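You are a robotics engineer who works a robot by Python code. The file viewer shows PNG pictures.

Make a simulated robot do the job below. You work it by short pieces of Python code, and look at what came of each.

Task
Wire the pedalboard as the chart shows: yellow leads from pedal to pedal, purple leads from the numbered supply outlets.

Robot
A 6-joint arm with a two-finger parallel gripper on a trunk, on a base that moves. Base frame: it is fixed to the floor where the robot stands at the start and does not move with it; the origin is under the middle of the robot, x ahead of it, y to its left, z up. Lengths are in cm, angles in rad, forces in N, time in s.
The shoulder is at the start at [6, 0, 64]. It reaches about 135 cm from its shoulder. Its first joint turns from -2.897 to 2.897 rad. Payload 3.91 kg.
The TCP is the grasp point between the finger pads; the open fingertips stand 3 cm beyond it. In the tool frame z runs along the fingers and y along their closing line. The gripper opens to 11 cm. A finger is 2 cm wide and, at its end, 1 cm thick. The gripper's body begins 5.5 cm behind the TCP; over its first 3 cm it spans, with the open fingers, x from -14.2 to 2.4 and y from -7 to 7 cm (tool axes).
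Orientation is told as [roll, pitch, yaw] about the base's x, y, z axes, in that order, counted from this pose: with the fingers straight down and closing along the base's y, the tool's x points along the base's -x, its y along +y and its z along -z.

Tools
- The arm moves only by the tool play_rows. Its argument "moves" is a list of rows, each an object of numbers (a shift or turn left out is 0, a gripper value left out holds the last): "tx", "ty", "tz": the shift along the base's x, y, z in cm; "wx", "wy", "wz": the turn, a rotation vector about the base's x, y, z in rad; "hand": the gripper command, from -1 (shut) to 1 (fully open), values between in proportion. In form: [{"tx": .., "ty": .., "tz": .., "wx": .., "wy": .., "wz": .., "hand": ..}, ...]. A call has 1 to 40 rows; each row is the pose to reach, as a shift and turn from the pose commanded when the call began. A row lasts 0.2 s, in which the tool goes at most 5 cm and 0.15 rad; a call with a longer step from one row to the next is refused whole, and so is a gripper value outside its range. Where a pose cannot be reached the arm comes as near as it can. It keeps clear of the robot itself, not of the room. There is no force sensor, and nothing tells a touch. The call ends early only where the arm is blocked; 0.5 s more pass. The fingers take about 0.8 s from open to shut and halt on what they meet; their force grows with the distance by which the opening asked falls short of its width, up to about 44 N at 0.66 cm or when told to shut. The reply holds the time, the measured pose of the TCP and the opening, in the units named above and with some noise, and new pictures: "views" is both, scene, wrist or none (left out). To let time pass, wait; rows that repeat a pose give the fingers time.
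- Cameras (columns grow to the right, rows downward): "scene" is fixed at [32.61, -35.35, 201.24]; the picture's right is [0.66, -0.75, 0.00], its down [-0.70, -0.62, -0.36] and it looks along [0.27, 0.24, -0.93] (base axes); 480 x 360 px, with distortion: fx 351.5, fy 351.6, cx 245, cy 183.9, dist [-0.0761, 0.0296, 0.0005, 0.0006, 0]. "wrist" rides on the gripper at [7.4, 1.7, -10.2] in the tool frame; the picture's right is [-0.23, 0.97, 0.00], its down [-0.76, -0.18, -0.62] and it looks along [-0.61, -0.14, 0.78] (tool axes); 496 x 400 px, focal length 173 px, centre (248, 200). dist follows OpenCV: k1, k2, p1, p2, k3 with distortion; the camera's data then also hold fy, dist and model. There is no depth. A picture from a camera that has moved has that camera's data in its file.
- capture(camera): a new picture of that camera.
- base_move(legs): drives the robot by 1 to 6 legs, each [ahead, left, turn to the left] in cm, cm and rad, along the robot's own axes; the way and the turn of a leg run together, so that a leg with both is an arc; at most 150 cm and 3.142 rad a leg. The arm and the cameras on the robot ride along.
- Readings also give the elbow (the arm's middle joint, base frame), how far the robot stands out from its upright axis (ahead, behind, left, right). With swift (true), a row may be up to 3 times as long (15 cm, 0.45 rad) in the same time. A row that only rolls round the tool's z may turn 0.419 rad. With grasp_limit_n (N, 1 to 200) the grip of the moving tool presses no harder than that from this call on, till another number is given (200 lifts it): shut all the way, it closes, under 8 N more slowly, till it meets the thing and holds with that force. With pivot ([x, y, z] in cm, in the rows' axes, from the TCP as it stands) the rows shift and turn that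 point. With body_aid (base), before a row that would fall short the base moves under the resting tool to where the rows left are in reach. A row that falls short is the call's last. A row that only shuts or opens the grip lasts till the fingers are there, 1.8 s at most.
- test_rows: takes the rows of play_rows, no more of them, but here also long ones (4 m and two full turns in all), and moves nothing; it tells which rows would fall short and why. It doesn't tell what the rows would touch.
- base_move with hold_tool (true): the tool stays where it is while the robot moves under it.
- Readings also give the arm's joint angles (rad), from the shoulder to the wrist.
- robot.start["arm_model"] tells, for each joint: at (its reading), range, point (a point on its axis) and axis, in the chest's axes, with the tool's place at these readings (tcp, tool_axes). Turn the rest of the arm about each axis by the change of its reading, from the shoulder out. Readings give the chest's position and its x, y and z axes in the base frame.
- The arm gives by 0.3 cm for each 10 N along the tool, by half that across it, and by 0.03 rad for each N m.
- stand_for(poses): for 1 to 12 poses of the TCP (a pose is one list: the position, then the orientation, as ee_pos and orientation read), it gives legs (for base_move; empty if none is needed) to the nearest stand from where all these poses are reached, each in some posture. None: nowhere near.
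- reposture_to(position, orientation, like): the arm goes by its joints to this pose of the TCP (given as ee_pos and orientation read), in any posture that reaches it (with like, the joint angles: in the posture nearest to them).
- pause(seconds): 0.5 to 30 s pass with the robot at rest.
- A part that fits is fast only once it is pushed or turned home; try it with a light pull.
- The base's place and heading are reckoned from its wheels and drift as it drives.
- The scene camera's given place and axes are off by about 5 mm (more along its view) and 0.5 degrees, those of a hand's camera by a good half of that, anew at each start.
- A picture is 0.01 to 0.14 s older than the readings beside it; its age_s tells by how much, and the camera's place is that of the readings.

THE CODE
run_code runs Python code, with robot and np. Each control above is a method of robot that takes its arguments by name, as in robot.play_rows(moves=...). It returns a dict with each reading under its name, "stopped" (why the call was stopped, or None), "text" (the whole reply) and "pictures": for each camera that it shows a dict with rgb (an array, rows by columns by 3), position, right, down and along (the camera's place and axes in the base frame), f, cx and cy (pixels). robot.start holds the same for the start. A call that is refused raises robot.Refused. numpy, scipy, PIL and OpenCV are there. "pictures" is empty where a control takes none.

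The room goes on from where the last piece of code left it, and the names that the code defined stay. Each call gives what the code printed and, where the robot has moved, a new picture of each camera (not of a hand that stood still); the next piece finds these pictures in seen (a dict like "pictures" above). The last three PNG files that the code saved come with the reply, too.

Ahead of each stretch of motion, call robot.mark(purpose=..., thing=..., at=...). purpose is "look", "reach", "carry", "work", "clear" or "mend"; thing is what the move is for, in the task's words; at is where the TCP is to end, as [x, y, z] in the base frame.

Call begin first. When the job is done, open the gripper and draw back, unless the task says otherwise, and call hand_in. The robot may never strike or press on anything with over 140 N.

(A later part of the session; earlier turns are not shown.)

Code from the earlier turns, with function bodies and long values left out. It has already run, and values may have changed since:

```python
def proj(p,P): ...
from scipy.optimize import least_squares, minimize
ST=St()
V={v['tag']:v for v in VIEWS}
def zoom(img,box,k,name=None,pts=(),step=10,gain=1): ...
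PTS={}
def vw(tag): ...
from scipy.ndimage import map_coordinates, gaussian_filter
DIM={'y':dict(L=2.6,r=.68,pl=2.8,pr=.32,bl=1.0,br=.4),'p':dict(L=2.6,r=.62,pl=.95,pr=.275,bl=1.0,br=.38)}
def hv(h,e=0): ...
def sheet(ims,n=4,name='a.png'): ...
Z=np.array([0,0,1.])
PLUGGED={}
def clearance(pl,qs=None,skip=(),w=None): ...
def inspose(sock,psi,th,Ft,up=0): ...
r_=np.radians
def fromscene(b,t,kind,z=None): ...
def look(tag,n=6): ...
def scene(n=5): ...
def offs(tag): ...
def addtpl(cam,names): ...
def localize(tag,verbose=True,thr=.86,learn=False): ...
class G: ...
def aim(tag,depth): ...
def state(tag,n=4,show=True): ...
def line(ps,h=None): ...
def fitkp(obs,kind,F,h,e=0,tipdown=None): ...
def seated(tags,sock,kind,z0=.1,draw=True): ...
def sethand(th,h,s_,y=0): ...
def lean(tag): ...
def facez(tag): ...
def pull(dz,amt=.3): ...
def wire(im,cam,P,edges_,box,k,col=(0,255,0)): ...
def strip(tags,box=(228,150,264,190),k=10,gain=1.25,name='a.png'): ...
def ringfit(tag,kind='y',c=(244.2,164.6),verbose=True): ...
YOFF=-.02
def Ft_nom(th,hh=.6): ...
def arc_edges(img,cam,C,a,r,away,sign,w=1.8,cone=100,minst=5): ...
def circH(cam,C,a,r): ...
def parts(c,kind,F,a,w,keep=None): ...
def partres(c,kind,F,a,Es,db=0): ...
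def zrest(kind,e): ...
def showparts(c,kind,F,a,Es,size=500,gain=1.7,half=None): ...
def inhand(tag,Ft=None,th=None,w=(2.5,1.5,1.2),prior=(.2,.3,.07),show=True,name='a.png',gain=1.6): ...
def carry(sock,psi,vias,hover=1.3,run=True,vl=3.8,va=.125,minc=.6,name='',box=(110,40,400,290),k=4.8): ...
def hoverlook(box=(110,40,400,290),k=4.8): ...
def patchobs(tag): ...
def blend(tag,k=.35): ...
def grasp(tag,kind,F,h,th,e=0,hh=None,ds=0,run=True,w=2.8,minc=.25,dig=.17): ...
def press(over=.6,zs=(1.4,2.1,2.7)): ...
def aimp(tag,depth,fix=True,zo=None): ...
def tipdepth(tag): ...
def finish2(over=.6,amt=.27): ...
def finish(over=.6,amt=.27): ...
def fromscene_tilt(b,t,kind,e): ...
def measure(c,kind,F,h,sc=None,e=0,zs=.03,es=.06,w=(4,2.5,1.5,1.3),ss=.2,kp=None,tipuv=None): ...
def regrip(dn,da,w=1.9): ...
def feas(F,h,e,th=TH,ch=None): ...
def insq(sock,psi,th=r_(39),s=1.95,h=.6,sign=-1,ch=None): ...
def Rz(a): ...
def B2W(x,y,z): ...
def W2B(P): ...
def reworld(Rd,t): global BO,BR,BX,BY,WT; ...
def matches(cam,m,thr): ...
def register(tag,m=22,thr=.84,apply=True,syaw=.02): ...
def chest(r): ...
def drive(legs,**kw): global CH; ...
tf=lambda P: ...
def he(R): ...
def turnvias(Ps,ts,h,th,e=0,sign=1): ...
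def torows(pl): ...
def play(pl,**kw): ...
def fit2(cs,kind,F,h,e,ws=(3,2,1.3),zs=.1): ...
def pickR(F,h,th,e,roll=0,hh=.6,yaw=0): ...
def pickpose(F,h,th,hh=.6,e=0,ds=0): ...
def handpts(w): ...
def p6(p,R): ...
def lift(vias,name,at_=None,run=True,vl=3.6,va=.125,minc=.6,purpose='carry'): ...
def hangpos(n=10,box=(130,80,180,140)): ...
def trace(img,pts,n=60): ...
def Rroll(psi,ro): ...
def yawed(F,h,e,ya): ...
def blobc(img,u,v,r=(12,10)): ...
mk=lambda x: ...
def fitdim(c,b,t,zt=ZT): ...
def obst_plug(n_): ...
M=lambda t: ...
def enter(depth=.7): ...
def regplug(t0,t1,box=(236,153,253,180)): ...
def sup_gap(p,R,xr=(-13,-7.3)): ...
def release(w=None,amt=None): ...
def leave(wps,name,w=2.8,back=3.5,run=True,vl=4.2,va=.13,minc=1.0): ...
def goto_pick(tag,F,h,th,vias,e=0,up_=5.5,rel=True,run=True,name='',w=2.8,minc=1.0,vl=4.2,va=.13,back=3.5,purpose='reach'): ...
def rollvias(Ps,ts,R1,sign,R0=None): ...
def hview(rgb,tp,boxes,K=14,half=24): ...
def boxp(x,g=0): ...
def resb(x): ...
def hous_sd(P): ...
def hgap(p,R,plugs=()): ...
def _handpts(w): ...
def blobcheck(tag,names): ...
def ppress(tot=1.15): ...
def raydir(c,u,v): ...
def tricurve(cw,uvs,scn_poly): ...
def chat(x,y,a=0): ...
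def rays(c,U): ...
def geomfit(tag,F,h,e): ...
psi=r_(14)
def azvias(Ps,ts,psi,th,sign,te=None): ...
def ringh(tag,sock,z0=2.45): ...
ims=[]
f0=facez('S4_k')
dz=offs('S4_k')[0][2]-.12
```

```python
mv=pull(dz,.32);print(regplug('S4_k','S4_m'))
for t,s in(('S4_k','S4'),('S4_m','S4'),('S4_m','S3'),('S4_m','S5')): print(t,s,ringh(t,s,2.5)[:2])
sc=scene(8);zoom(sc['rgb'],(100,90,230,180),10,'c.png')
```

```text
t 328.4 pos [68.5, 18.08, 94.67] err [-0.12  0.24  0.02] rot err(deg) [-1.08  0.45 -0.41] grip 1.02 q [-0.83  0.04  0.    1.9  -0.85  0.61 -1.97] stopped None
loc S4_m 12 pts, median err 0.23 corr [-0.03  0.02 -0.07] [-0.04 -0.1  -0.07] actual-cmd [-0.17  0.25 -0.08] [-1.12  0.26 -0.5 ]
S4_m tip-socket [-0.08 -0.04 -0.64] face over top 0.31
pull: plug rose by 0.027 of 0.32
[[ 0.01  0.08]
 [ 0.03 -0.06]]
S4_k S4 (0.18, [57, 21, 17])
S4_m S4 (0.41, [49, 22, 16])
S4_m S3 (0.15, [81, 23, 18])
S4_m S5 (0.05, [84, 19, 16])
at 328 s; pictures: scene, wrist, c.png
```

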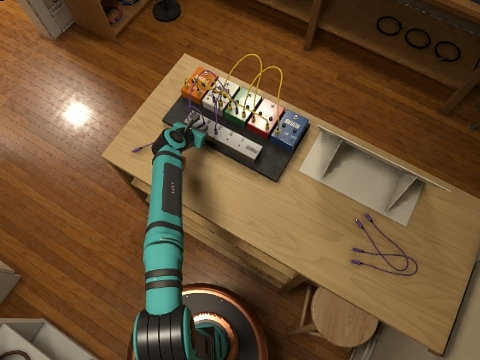

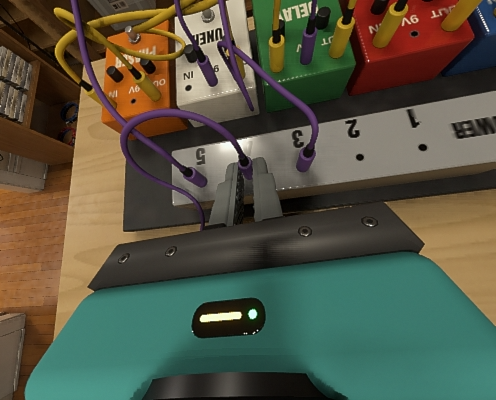

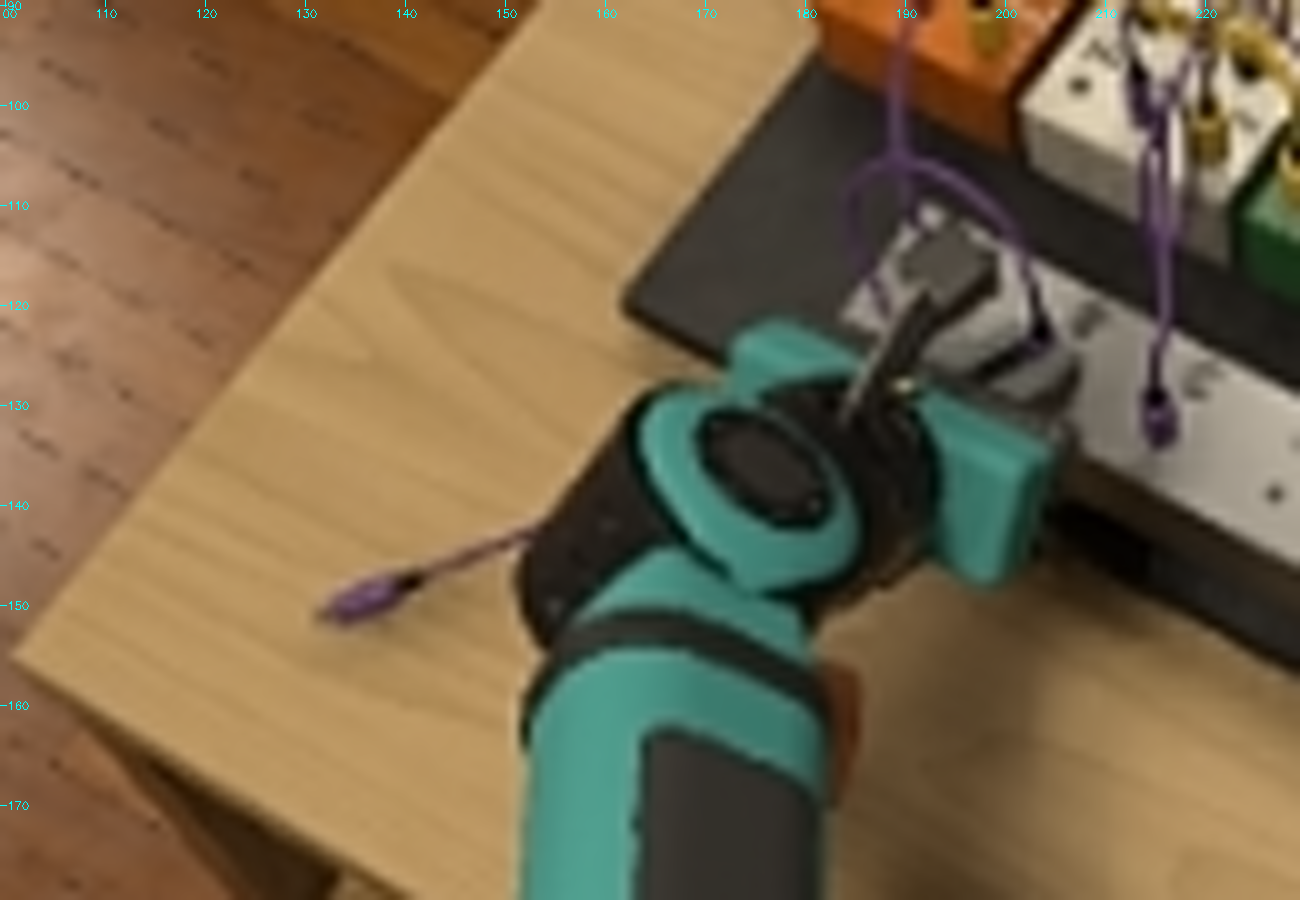

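```python
PLUGGED['S4']='p';G.rw=1.9;G.amt=.25
p=ST.p.copy()
leave([(p-ST.R[:,2]*7+Z*1.5,ST.R)],'purple lead in supply outlet 4',w=2.6,back=3.5)
look('S4_s');localize('S4_s');ims=[]
for s in('S3','S4','S5'):
    for z0 in(2.45,2.7):
        r=ringh('S4_s' if s!='S4' else 'S4_s',s,z0) if s!='S4' else None
        if r is None: V['x_s']=V['S4_s'];r=ringh('x_s',s,z0)
        print(s,r[:2],end=' | ')
    ims.append(r[2]);ims+=seated(['S4_s'],s,'p')[-1:]
sheet(ims[::2]+ims[1::2],3)
sc=scene(8);zoom(sc['rgb'],(100,90,230,180),10,'c.png');zoom(vw('S4_s')['rgb'],(0,0,496,300),2.6,'b.png',step=20)
```

```text
5 rows; ik 0.01 q [-0.88 -0.07  0.    1.9  -0.78  0.69 -2.04] [(6.5, 'tip', 'plugS4', 0), (6.53, 'tip', 'plugS3', 0), (7.16, 'tip', 'plugS5', 0), (7.67, 'tip', 'supply', 0)]
t 330.6 pos [63.24, 16.9, 100.6] err [-0.16  0.42 -0.01] rot err(deg) [-0.62 -0.02 -0.31] grip 2.6 q [-0.89 -0.06  0.    1.89 -0.8   0.71 -2.02] stopped None
loc S4_s 13 pts, median err 0.21 corr [ 0.02 -0.09 -0.09] [-0.13 -0.03 -0.11] actual-cmd [-0.06  0.32 -0.06] [-0.71 -0.15 -0.51]
S3 (0.11, [61, 14, 0]) | S3 (0.14, [64, 15, 2]) | S3 face over top -0.01 rear over top 2.8
S4 (0.38, [48, 10, 0]) | S4 (0.39, [49, 10, 0]) | S4 face over top 0.14 rear over top 3.13
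S5 (0.12, [59, 12, 0]) | S5 (0.22, [63, 12, 10]) | S5 face over top 0.01 rear over top 2.69
at 331 s; pictures: scene, wrist, a.png, c.png, b.png
```

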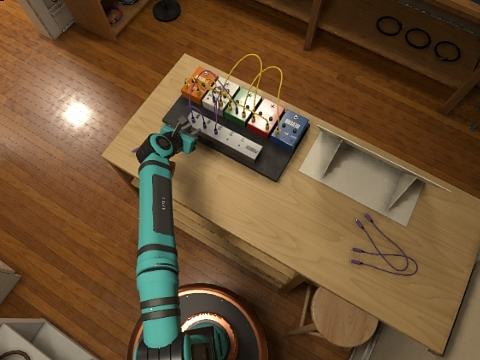

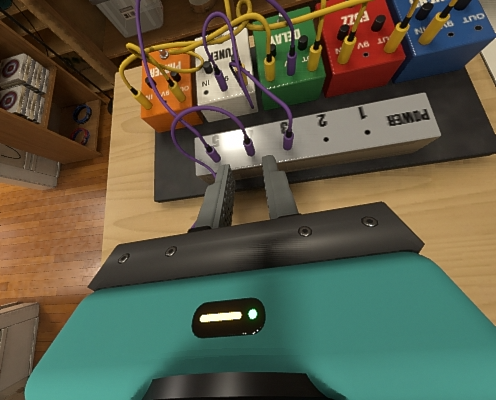

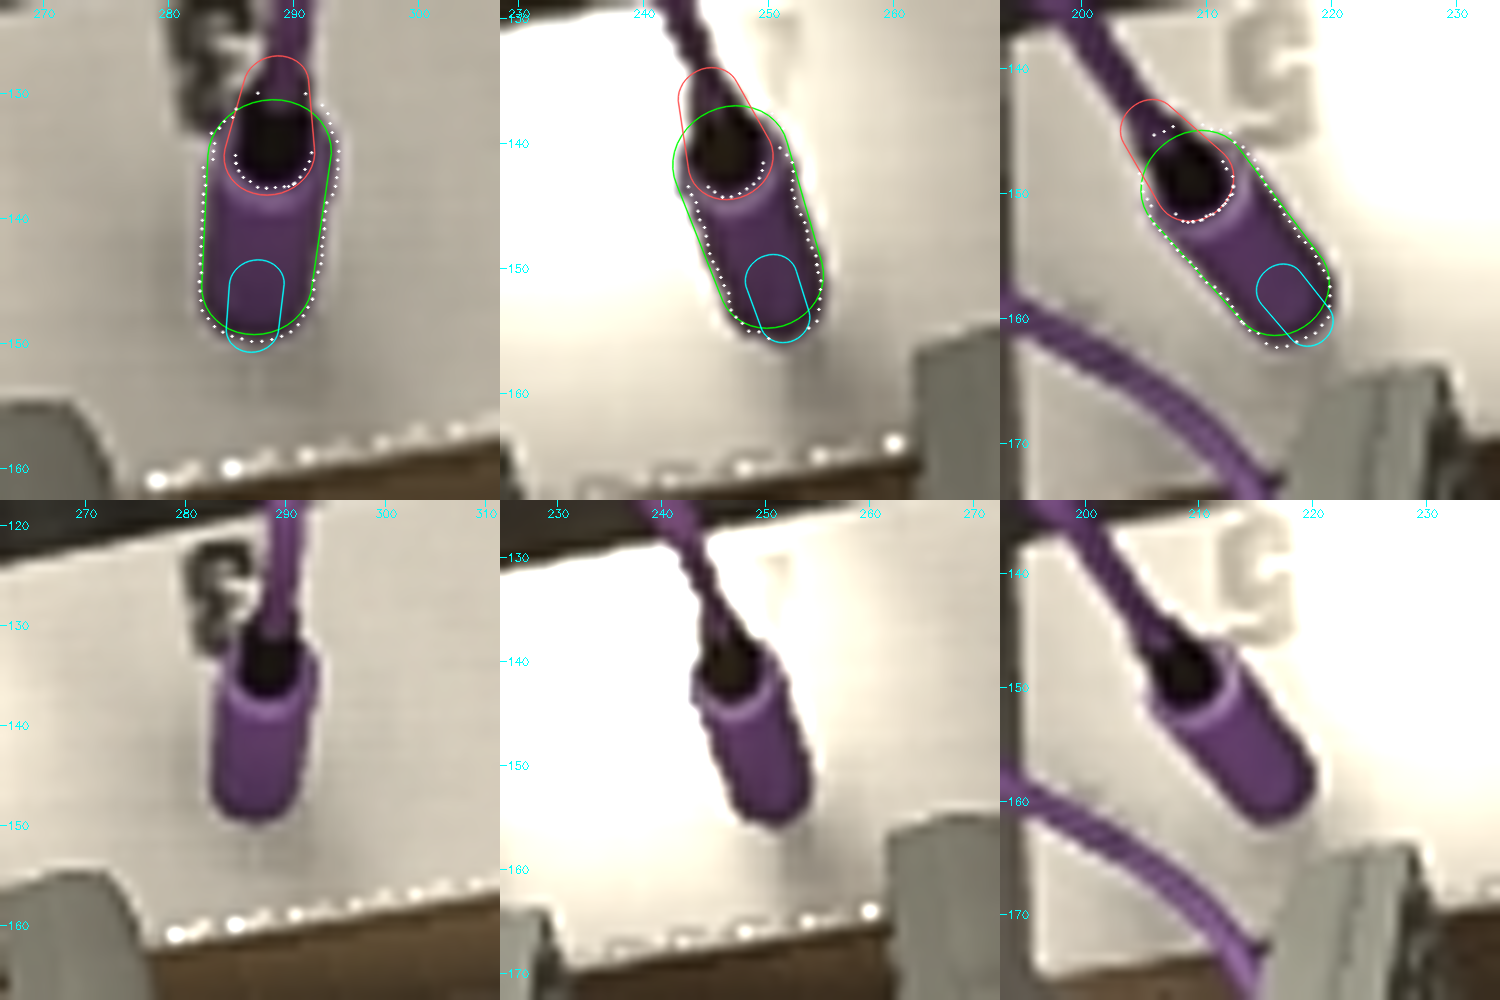

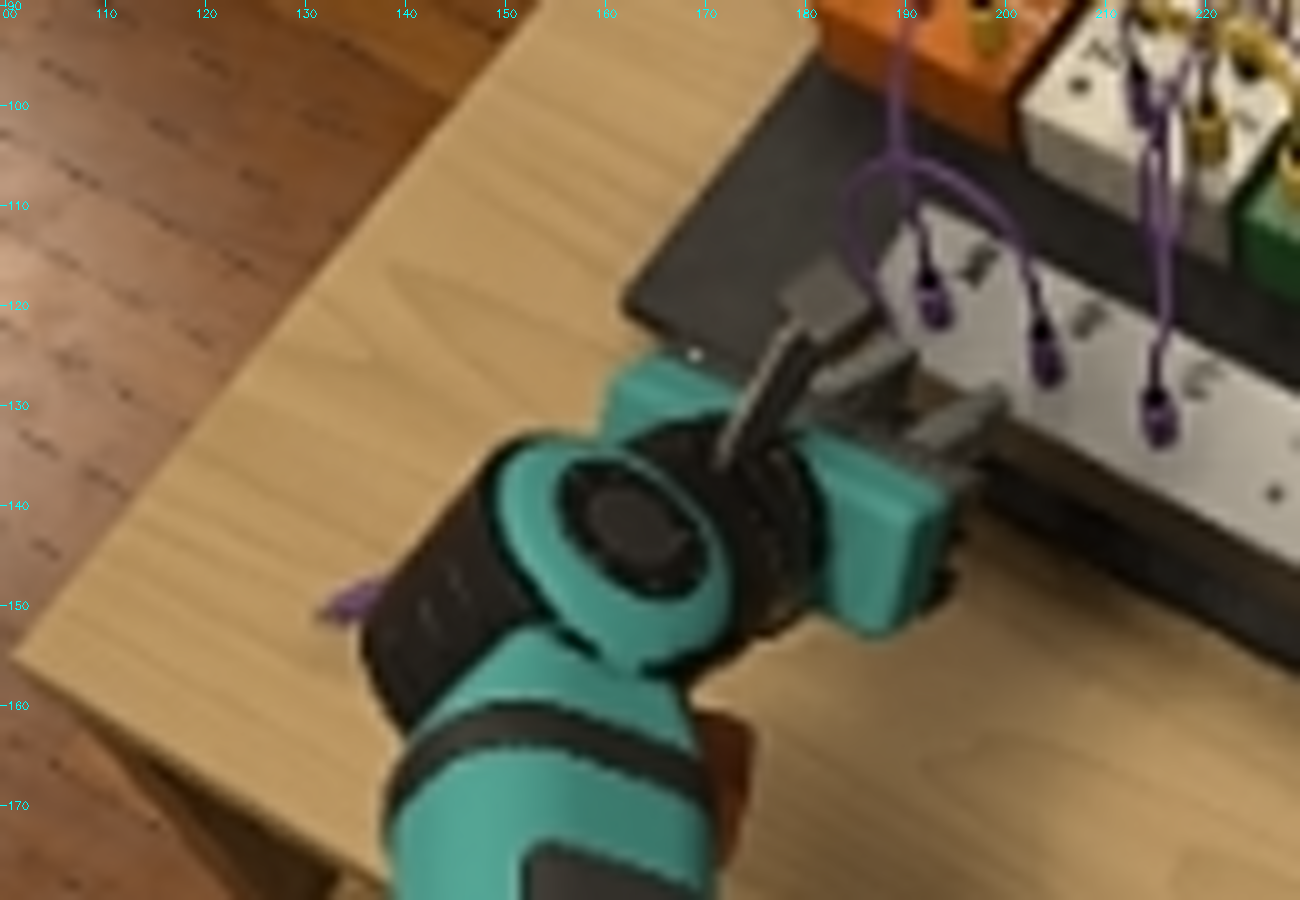

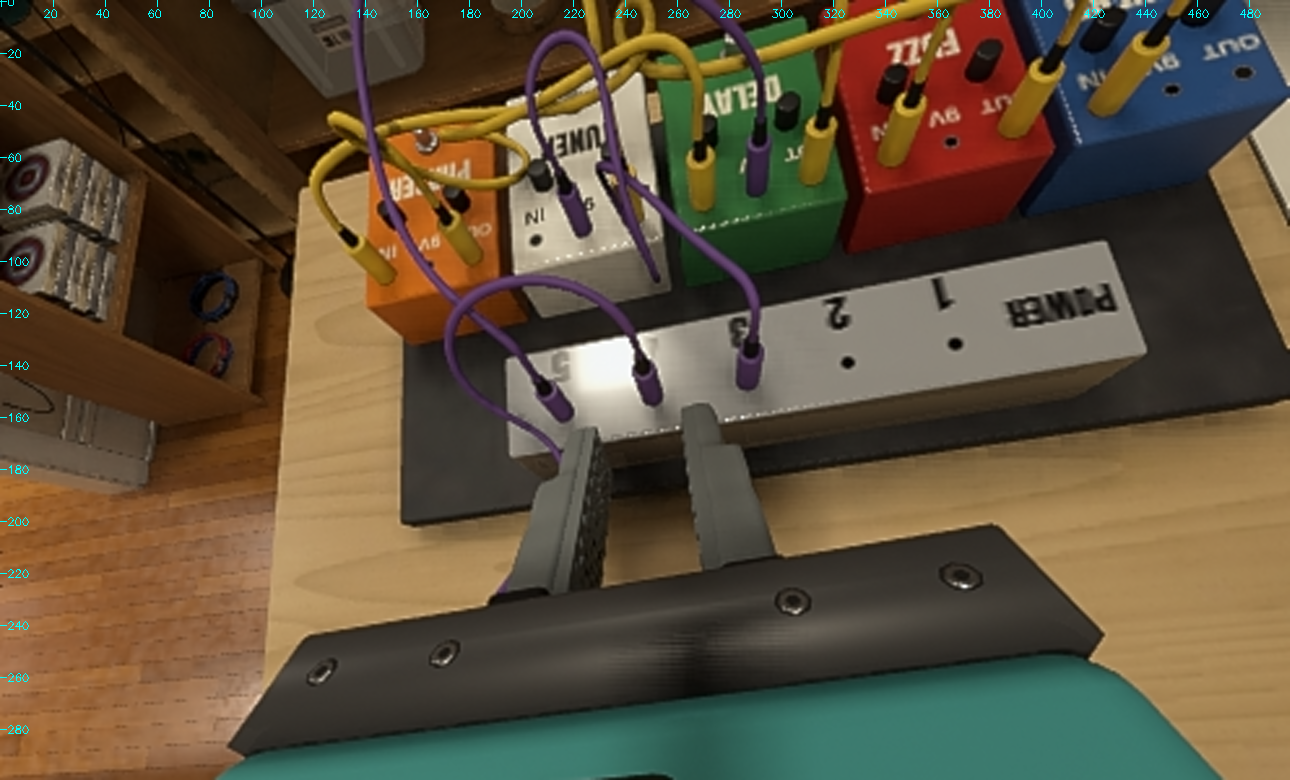

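```python
look('S4_s',16);localize('S4_s');c=vw('S4_s');sc=scene(24)
import PIL.ImageDraw as ImageDraw
def axprof(c,s,zs,off):
    # brightness along the plug's axis as seen by the camera, parametrised by the height on the axis line
    P=PTS[s]+np.outer(zs,Z);U=proj(c,P);d=U[-1]-U[0];n=np.array([-d[1],d[0]])/np.linalg.norm(d)
    return np.mean([[map_coordinates(c['rgb'][...,k].astype(float),[(U+n*o)[:,1],(U+n*o)[:,0]],order=3) for k in range(3)] for o in off],0)
rows=[]
for cc,nm,off in((c,'wrist',(-.7,0,.7)),(sc,'scene',(-.4,0,.4))):
    for s in('S3','S4','S5'):
        zs=np.arange(-3,5,.02);A=axprof(cc,s,zs,off);g=A[1];v=PTS[s]-cc['position'];tn=np.hypot(*v[:2])/abs(v[2])
        zf=-.555/tn;m=(zs>zf-.9)&(zs<zf+.9);gl=(g/255)**2.2;hi=gl[m][:8].mean();lo=gl[m][-8:].mean();i=np.where(m&(gl<(hi+lo)/2))[0][0]
        dg=np.gradient(g);j=np.where(m)[0][dg[m].argmin()]
        m2=(zs>1.2)&(zs<2.6);k=np.where(m2)[0][np.gradient(A[2])[m2].argmin()]
        v2=PTS[s]+Z*2.5-cc['position'];tn2=np.hypot(*v2[:2])/abs(v2[2])
        print(nm,s,'tan',tn.round(2),'face(half)',(zs[i]-zf).round(2),'face(grad)',(zs[j]-zf).round(2),'boot foot',(zs[k]+.37/tn2).round(2),'bg',g[m][:8].mean().round())
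zoom(sc['rgb'],(183,108,225,142),28,'c.png',step=5);zoom(c['rgb'],(195,120,305,175),12,'b.png',step=10)
```

```text
loc S4_s 13 pts, median err 0.21 corr [ 0.02 -0.09 -0.09] [-0.13 -0.03 -0.11] actual-cmd [-0.06  0.32 -0.06] [-0.71 -0.15 -0.51]
wrist S3 tan 0.53 face(half) -0.14 face(grad) -0.04 boot foot 2.61 bg 103.0
wrist S4 tan 0.53 face(half) -0.07 face(grad) -0.01 boot foot 2.84 bg 93.0
wrist S5 tan 0.61 face(half) -0.12 face(grad) -0.04 boot foot 2.57 bg 115.0
code197:11: RuntimeWarning: invalid value encountered in power
  zf=-.555/tn;m=(zs>zf-.9)&(zs<zf+.9);gl=(g/255)**2.2;hi=gl[m][:8].mean();lo=gl[m][-8:].mean();i=np.where(m&(gl<(hi+lo)/2))[0][0]
scene S3 tan 0.57 face(half) -0.18 face(grad) -0.04 boot foot 2.6 bg 135.0
scene S4 tan 0.6 face(half) -0.09 face(grad) 0.07 boot foot 3.15 bg 113.0
scene S5 tan 0.63 face(half) -0.09 face(grad) 0.09 boot foot 2.68 bg 130.0
at 331 s; pictures: c.png, b.png
```

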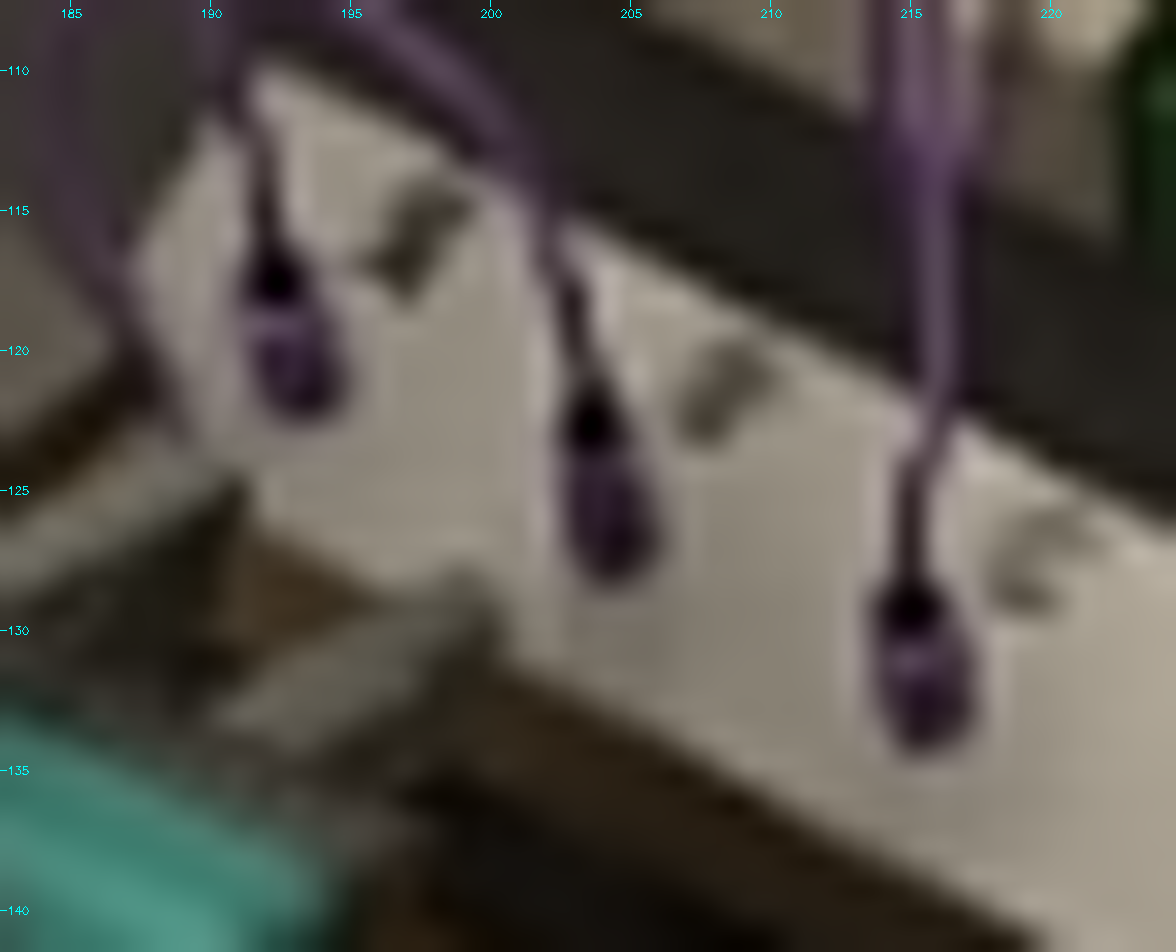

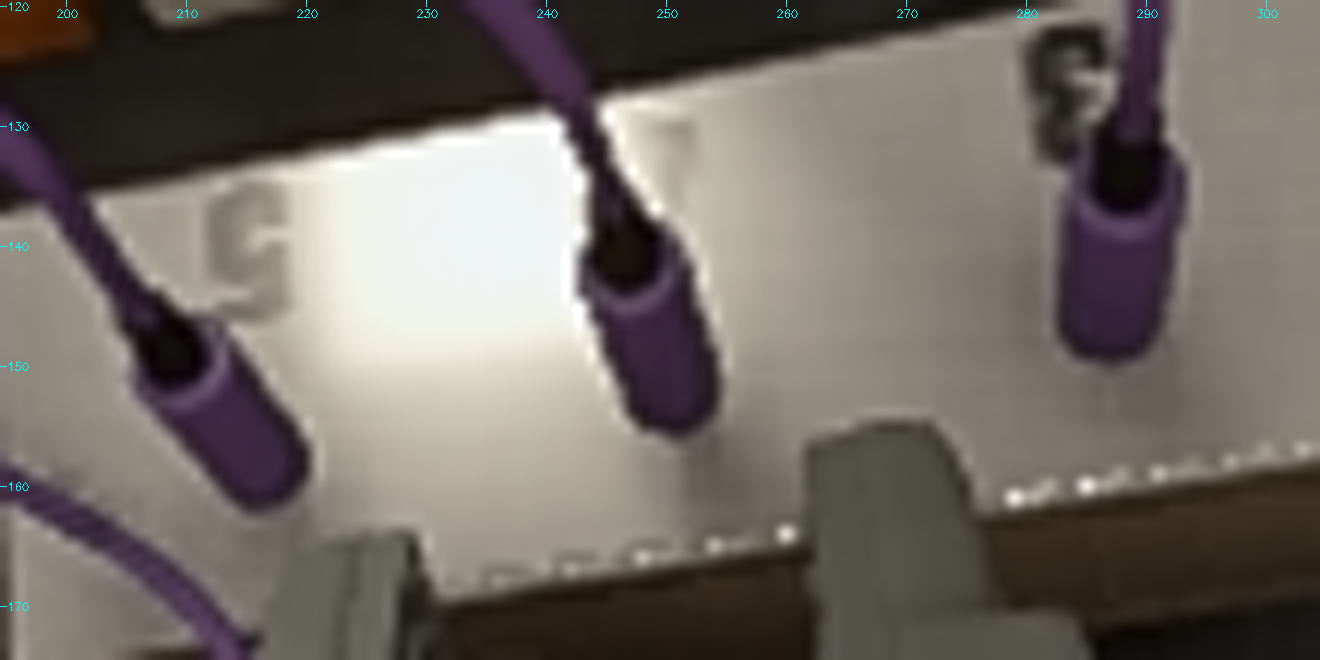

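```python
FB,hB=fromscene((142,147.3),(131.3,151.2),'p',z=86.0)
thB=r_(42);Rg=pickpose(FB,hB,thB)[1]
vias=turnvias([(58,22,104),(53,29,101)],[.35,.75],hB,thB,0,-1)
c=goto_pick('p1b_h',FB,hB,thB,vias,rel=False,w=2.6,name='other plug of the purple lead, for PHASER 9V',va=.13,up_=6.5)
if c:
    sc=scene(8);zoom(sc['rgb'],(100,40,320,200),6,'c.png');zoom(c['rgb'],(0,0,496,300),2.6,'b.png',step=20)
```

```text
len 4.16 of 4.47 F [48.24 34.5  86.  ] heading 153.5
16 rows; ik 0.0 [0.] q [-0.81  0.31  0.    1.54  0.79  1.59 -1.97] [-0.82  0.33  0.    1.63  0.8   1.51 -2.05] max [0.79 1.65 2.19] min q6 0.77 dq 0.14 
 [(4.65, 'camera', 'supply', 15), (4.83, 'camera', 'plugS5', 15), (6.74, 'tip', 'table', 15), (7.22, 'tip', 'plugS4', 0)] 
 at grasp [(0.4, 'tip', 'table', 0), (2.01, 'finger', 'table', 0), (2.66, 'wrist', 'plugS5', 0), (2.92, 'camera', 'board', 0), (2.99, 'camera', 'table', 0)]
t 334.5 pos [51.91, 32.95, 94.66] err [0.01 0.11 0.17] rot err(deg) [-0.49 -0.13  0.75] grip 2.6 q [-0.82  0.31  0.    1.53  0.79  1.6  -1.97] stopped None
at 334 s; pictures: scene, wrist, c.png, b.png
```

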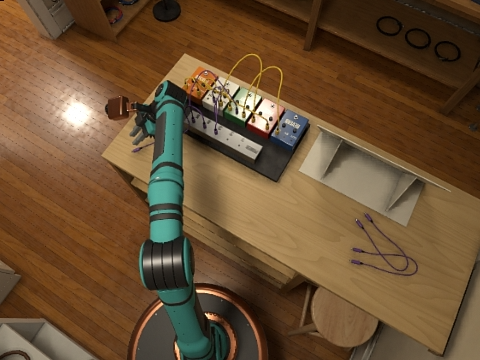

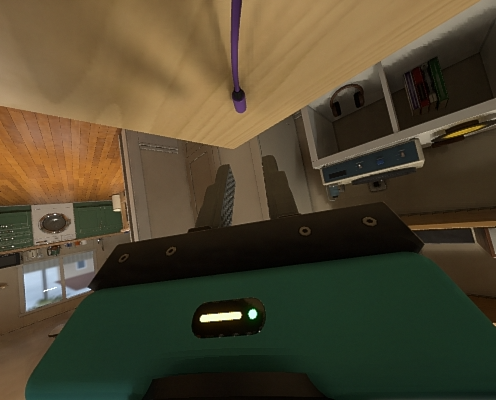

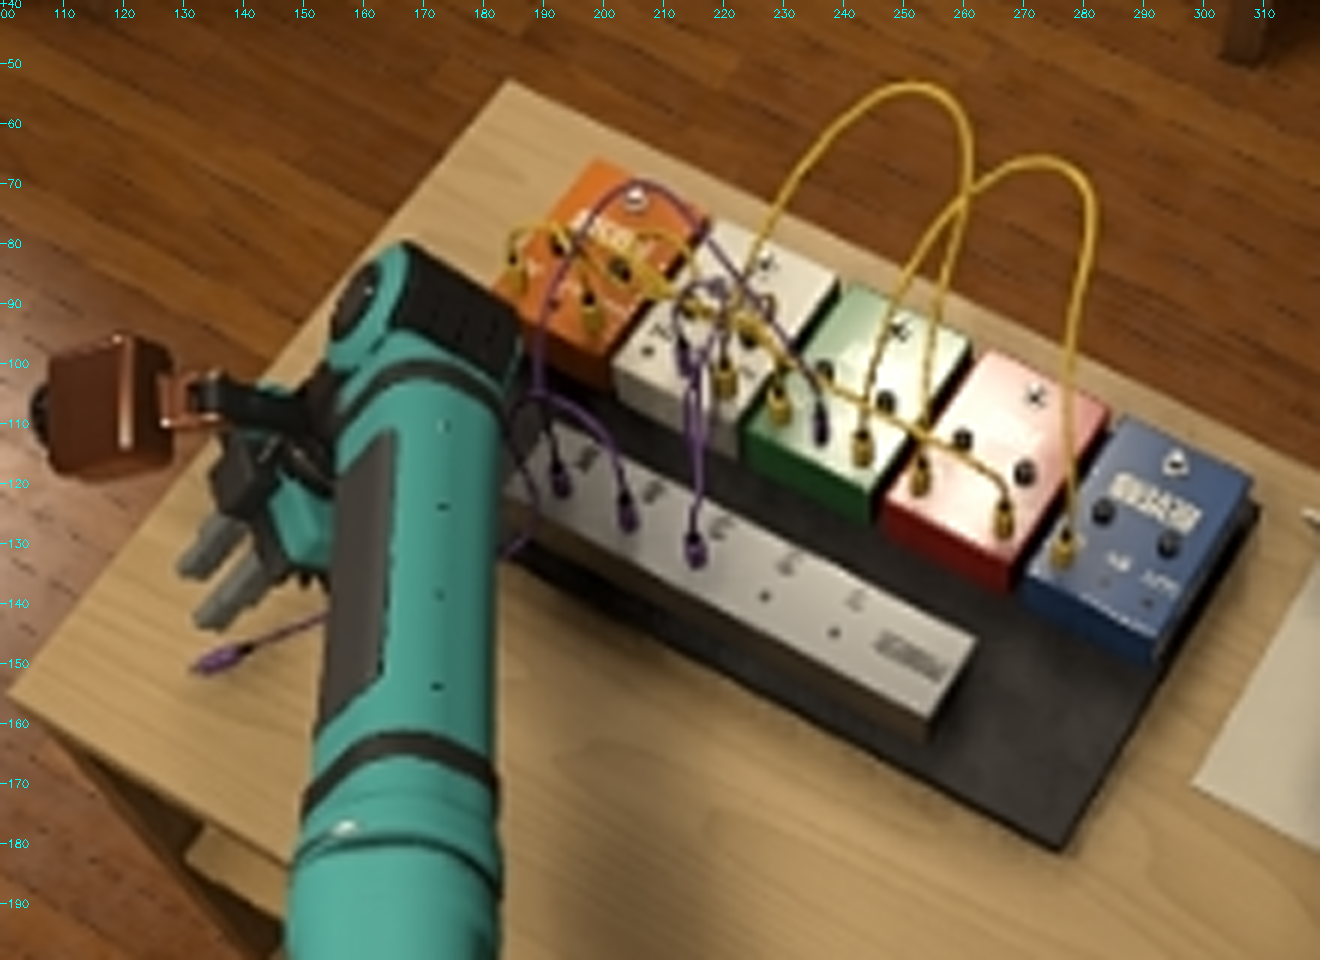

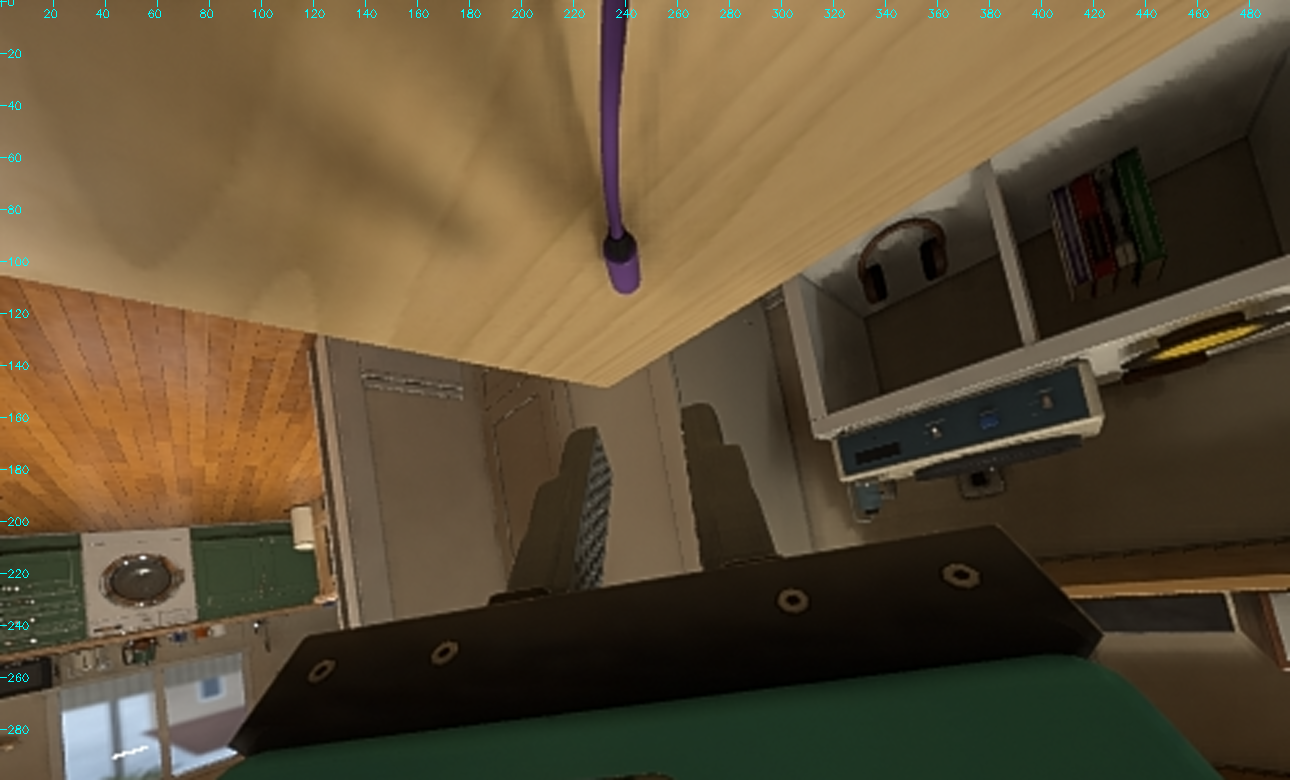

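```python
c=vw('p1b_h')
for e0 in(-8,-14,-20):
    F0,h0=fromscene_tilt((142,147.3),(131.3,151.2),'p',r_(e0))
    F2,h2,e2=fit2([c,sc],'p',F0,h0,r_(e0),ws=(4,3,2,1.3),zs=.1)
F1,h1,e1=measure(c,'p',F2,h2,sc=sc,e=e2,ss=.3,es=.1,w=(1.8,1.5,1.3))
A=tricurve(c,[(236,80),(234,60),(234,40),(235,20),(236,1)],[(142,147.3),(153,142.7),(168,137),(183,132),(189,128)])
```

```text
e -8.0 len 4.32 of 4.47 F [48.34 34.76 85.54] heading 148.5 board [-30.12  26.89]
F [48.05 34.69 85.64] board [-30.42  26.88  85.64] heading 149.5 elev -9.5 over rest 0.1 [73, 25]
e -14.0 len 4.5 of 4.47 F [48.39 34.74 85.54] heading 145.0 board [-30.08  26.87]
F [48.06 34.69 85.65] board [-30.41  26.88  85.65] heading 149.4 elev -9.7 over rest 0.1 [73, 25]
e -20.0 len 4.72 of 4.47 F [48.43 34.71 85.54] heading 141.7 board [-30.04  26.83]
F [48.08 34.68 85.66] board [-30.39  26.87  85.66] heading 149.5 elev -9.9 over rest 0.11 [72, 26]
fit F [47.92 34.77 85.56] heading 149.5 elev -8.8 over rest 0.01 along shift 0.18 [71, 7, 15] []
(236, 80) board [-26.9  23.7] h -4.7 miss 0.0
(234, 60) board [-25.2  22.1] h -4.1 miss 0.0
(234, 40) board [-24.1  20.9] h -3.5 miss 0.0
(235, 20) board [-23.2  20. ] h -3.0 miss 0.0
(236, 1) board [-22.7  19.3] h -2.8 miss 0.0
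at 334 s; pictures: a.png
```

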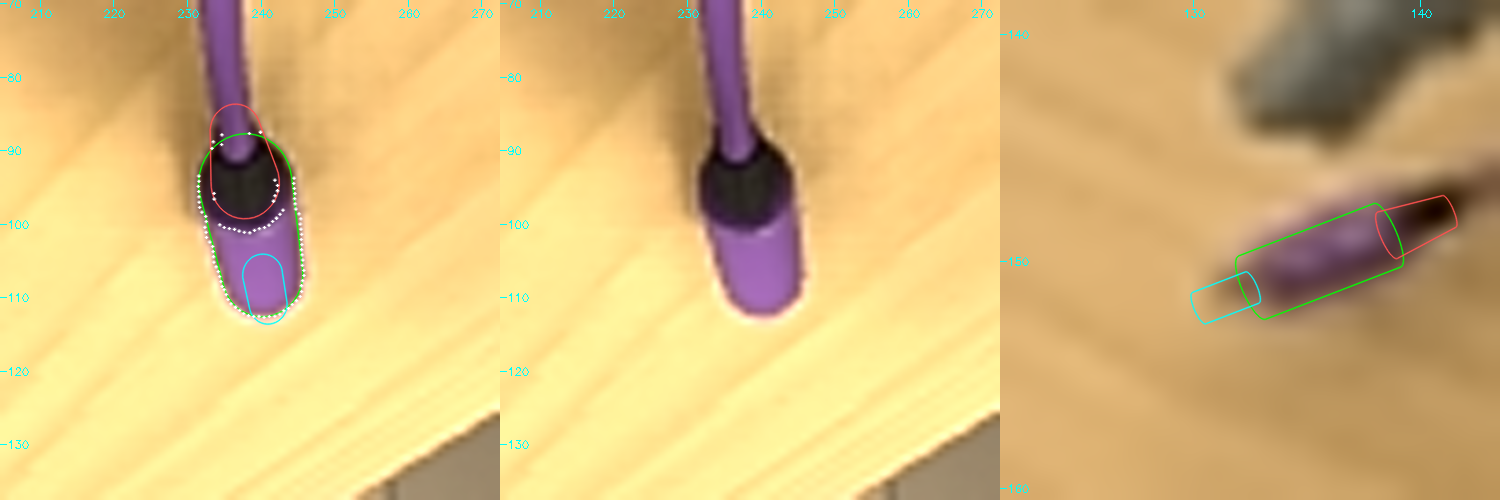

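```python
thB=r_(43);eB=r_(-9.3);F1=(F1*2+F2)/3;F1[2]=85.57
c=grasp('p1b_h','p',F1,h1,thB,eB,w=2.6,dig=.1,minc=.5,ds=.05,hh=.75)
if c: F_,t_,_=geomfit('p1b_hc',F1,h1,eB)
```

```text
h 0.75 offset [0.03 0.2  0.17] [(0.13, 'tip', 'table', 4), (2.03, 'finger', 'table', 4), (4.89, 'camera', 'supply', 4), (5.34, 'camera', 'table', 4), (5.38, 'camera', 'plugS5', 0)]
t 336.3 pos [50.56, 33.15, 87.87] err [ 0.03  0.14 -0.07] rot err(deg) [-0.55  0.32  0.79] grip 1.03 q [-0.86  0.29  0.    1.64  0.65  1.4  -1.93] stopped None
actual-cmd [-0.02  0.21  0.06]
p1b_hc in hand: theta 43.8 h 0.777 s 1.733 tip [-1.42 -0.02  4.4 ] [22, 1, 15]
geom: th 43.0 h 0.85 s 1.8 y -0.08
p1b_hc in hand: theta 43.9 h 0.78 s 1.731 tip [-1.42 -0.02  4.39] [21, 1, 15]
at 336 s; pictures: scene, wrist, a.png
```

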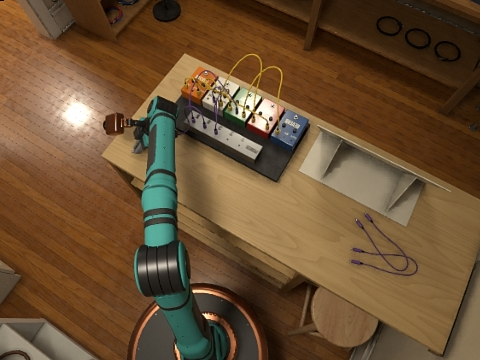

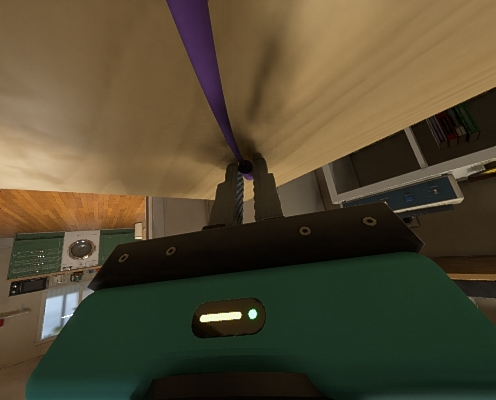

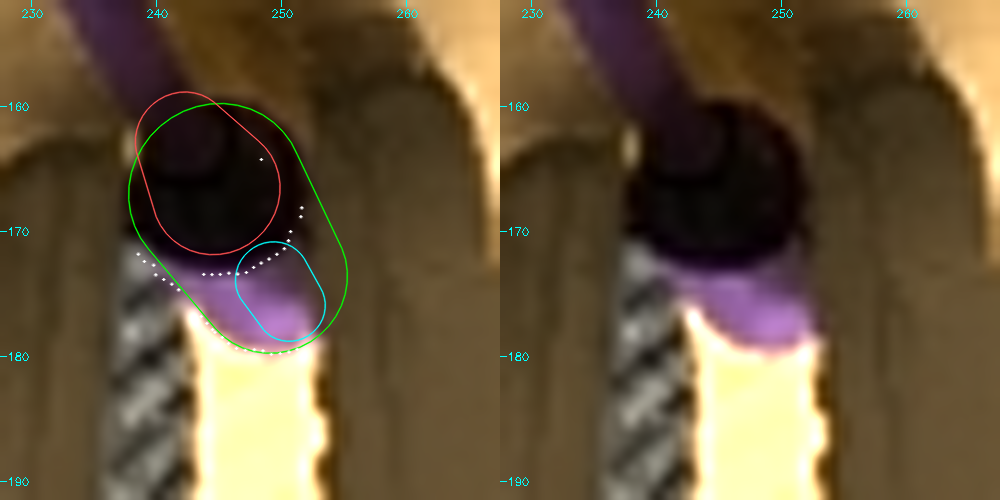

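```python
sethand(43.9,.78,1.8,YOFF)
arch=[(192,116),(189.5,108),(189,98),(191,88),(196,78),(202,71.5),(207,70),(213,74),(220,81),(228,90),(235,102),(236.5,108)]
cs=vw('S4_s');A1=tricurve(cs,[(208,146),(196,131),(178,117),(165,102),(152,80),(143,50),(138,20),(137,2)],arch[:6])
A2=tricurve(vw('De9_m'),[(200,140),(160,133),(100,122),(50,112),(2,103)],arch[6:])
print('PhO');A3=tricurve(cs,[(171,82),(160,70),(148,60),(136,51),(128,45)],[(197.5,89),(195.5,83),(192,77.5),(190,76.5)])
print('PhI');A4=tricurve(cs,[(134,90),(122,72),(127,59),(145,52),(170,47),(200,43)],[(185.3,84),(185,79.5),(187,77.3),(192,77),(205,84),(216,91)])
zoom(cs['rgb'],(105,20,255,150),8,'b.png',step=10);zoom(vw('S5_i')['rgb'],(115,0,255,130),8,'c.png',step=10)
```

```text
(208, 146) board [-11.2  11.4] h 3.6 miss 0.8
(196, 131) board [-11.6  11.2] h 7.2 miss 0.0
(178, 117) board [-10.   12.8] h 7.6 miss 0.0
(165, 102) board [-8.5 13.7] h 8.2 miss 0.0
(152, 80) board [ 0.8 19.3] h 3.1 miss 0.0
(143, 50) board [ 2.  18.2] h 6.1 miss 0.0
(138, 20) board [ 2.4 16.7] h 8.6 miss 0.0
(137, 2) board [ 3.4 16.2] h 9.4 miss 0.0
(200, 140) board [0.2 1.2] h 7.6 miss 0.0
(160, 133) board [-0.4  1.6] h 10.3 miss 0.0
(100, 122) board [-0.8  2. ] h 12.2 miss 0.0
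(50, 112) board [-1.   2.1] h 13.1 miss 0.0
(2, 103) board [-1.1  2.3] h 13.7 miss 0.0
PhO
(171, 82) board [ 0.  16.5] h 2.9 miss 0.5
(160, 70) board [-0.2 16.7] h 4.9 miss 0.0
(148, 60) board [ 0.4 17.6] h 6.0 miss 0.0
(136, 51) board [ 0.4 18.1] h 7.2 miss 0.0
(128, 45) board [ 0.3 18.5] h 8.0 miss 0.0
PhI
(134, 90) board [-0.2 22. ] h 3.3 miss 0.0
(122, 72) board [ 0.2 21.6] h 5.6 miss 0.0
(127, 59) board [ 1.2 20.4] h 6.2 miss 0.0
(145, 52) board [ 1.6 18. ] h 6.1 miss 0.0
(170, 47) board [ 1.6 14.7] h 5.9 miss 0.0
(200, 43) board [ 1.4 10.9] h 5.6 miss 0.0
at 336 s; pictures: b.png, c.png
```

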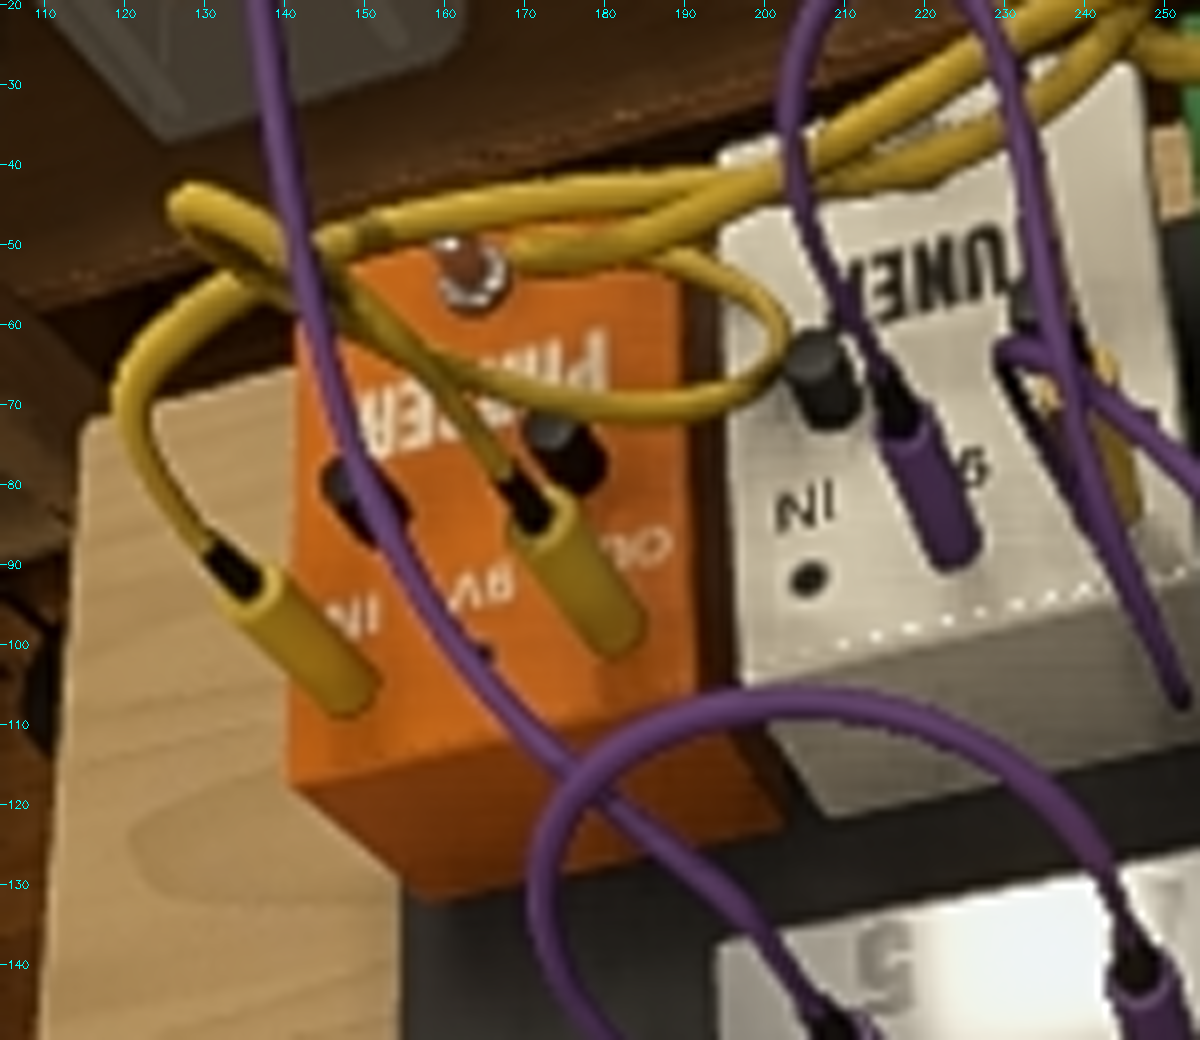

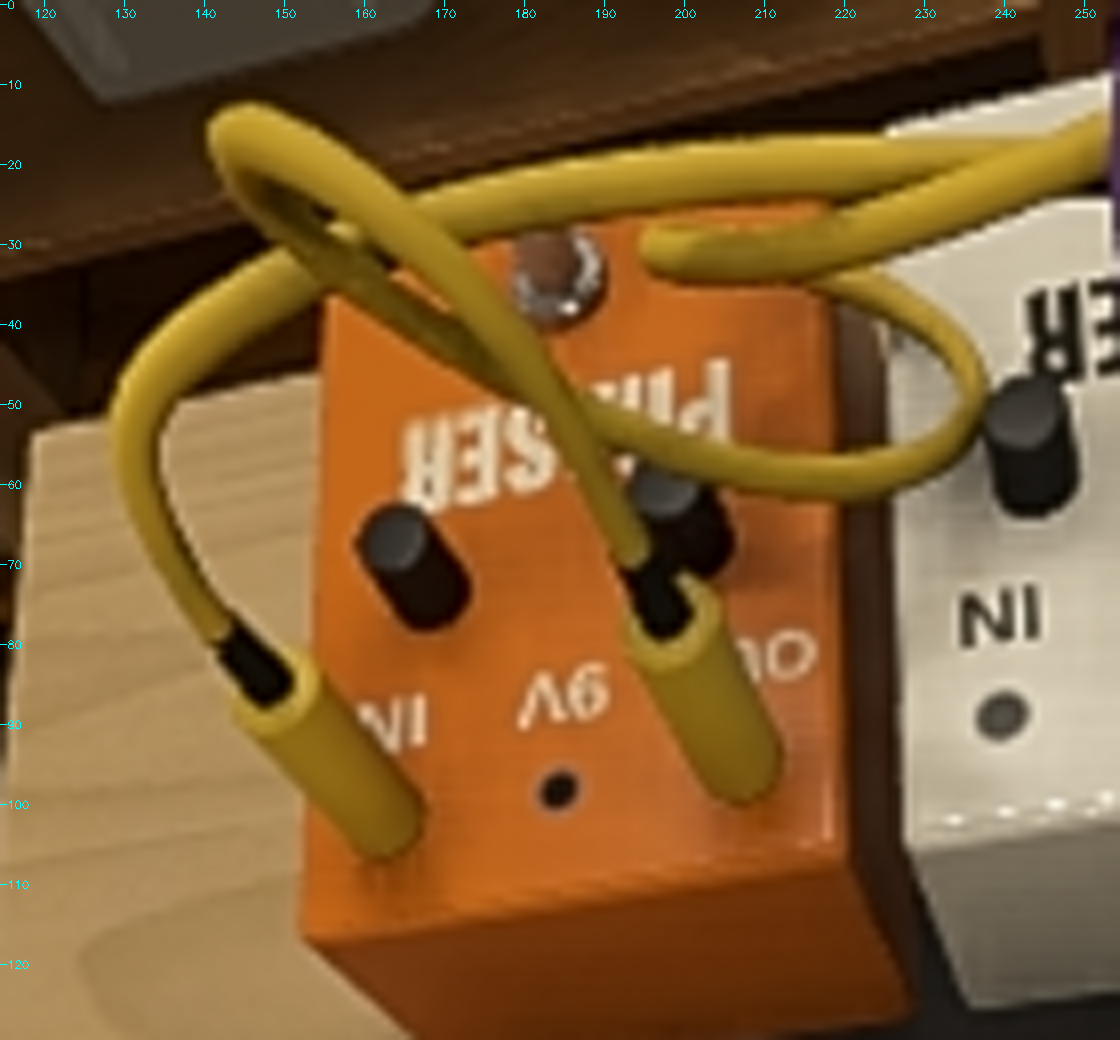

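```python
psi=r_(4);OFFI=np.array([-.08,.22,0])
vias=azvias([(48.3,34.6,89),(53,35.5,97),(62,36.5,103),(70.5,34.5,102.5),B2W(-5.2,20.3,99)-OFFI,B2W(-2.3,19.85,94.7)-OFFI],[0,.2,.55,.9,1,1],psi,G.th,+1,te=[0,.18,.55,.9,1,1])
if carry('Ph9',psi,vias,hover=1.1,name='purple lead from outlet 4 into PHASER 9V',va=.12,minc=.3,vl=3.2,box=(100,40,320,200),k=6):
    blobcheck('Ph9_i',['TuI']);print(hgap(*inspose('Ph9',psi,G.th,G.Ft,0),('S5',)))
```

```text
19 rows; ik 0.02 [0.] q [-0.88  0.35  0.    1.42 -0.69  0.91 -2.01] [-0.89  0.36  0.    1.45 -0.71  0.89 -1.98] max [0.7  1.68 2.08] dq 0.13 
 [(0.44, 'tip', 'plugPhO', 17), (0.9, 'tip', 'plugPhI', 17), (1.87, 'finger', 'plugPhI', 17), (2.34, 'finger', 'plugPhO', 17)] plug (1.12, 'pedals') 
 seated [(0.25, 'tip', 'plugPhO', 0), (0.27, 'finger', 'plugPhI', 0), (0.3, 'tip', 'plugPhI', 0), (0.43, 'tip', 'pedals', 0), (0.8, 'finger', 'plugPhO', 0)]
t 340.6 pos [77.34, 33.04, 96.78] err [-0.02  0.23  0.13] rot err(deg) [-0.74 -0.04 -0.56] grip 1.02 q [-0.89  0.35  0.    1.42 -0.7   0.94 -2.01] stopped None
loc Ph9_i 3 pts, median err 0.08 corr [-0.   -0.03 -0.08] [ 0.05 -0.01 -0.01] actual-cmd [-0.07  0.17  0.07] [-0.73 -0.13 -0.6 ]
Ph9_i in hand: theta 43.9 h 0.753 s 1.689 tip [-1.37 -0.02  4.38] [42, 22, 16]
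TuI [-0.01  1.61] [-0.16  0.02]; 
[6.0, [-13.3, 14.7, 91.3], 'S5', 8.76, 9.03, 9.25]
at 341 s; pictures: scene, wrist, a.png, b.png, c.png
```

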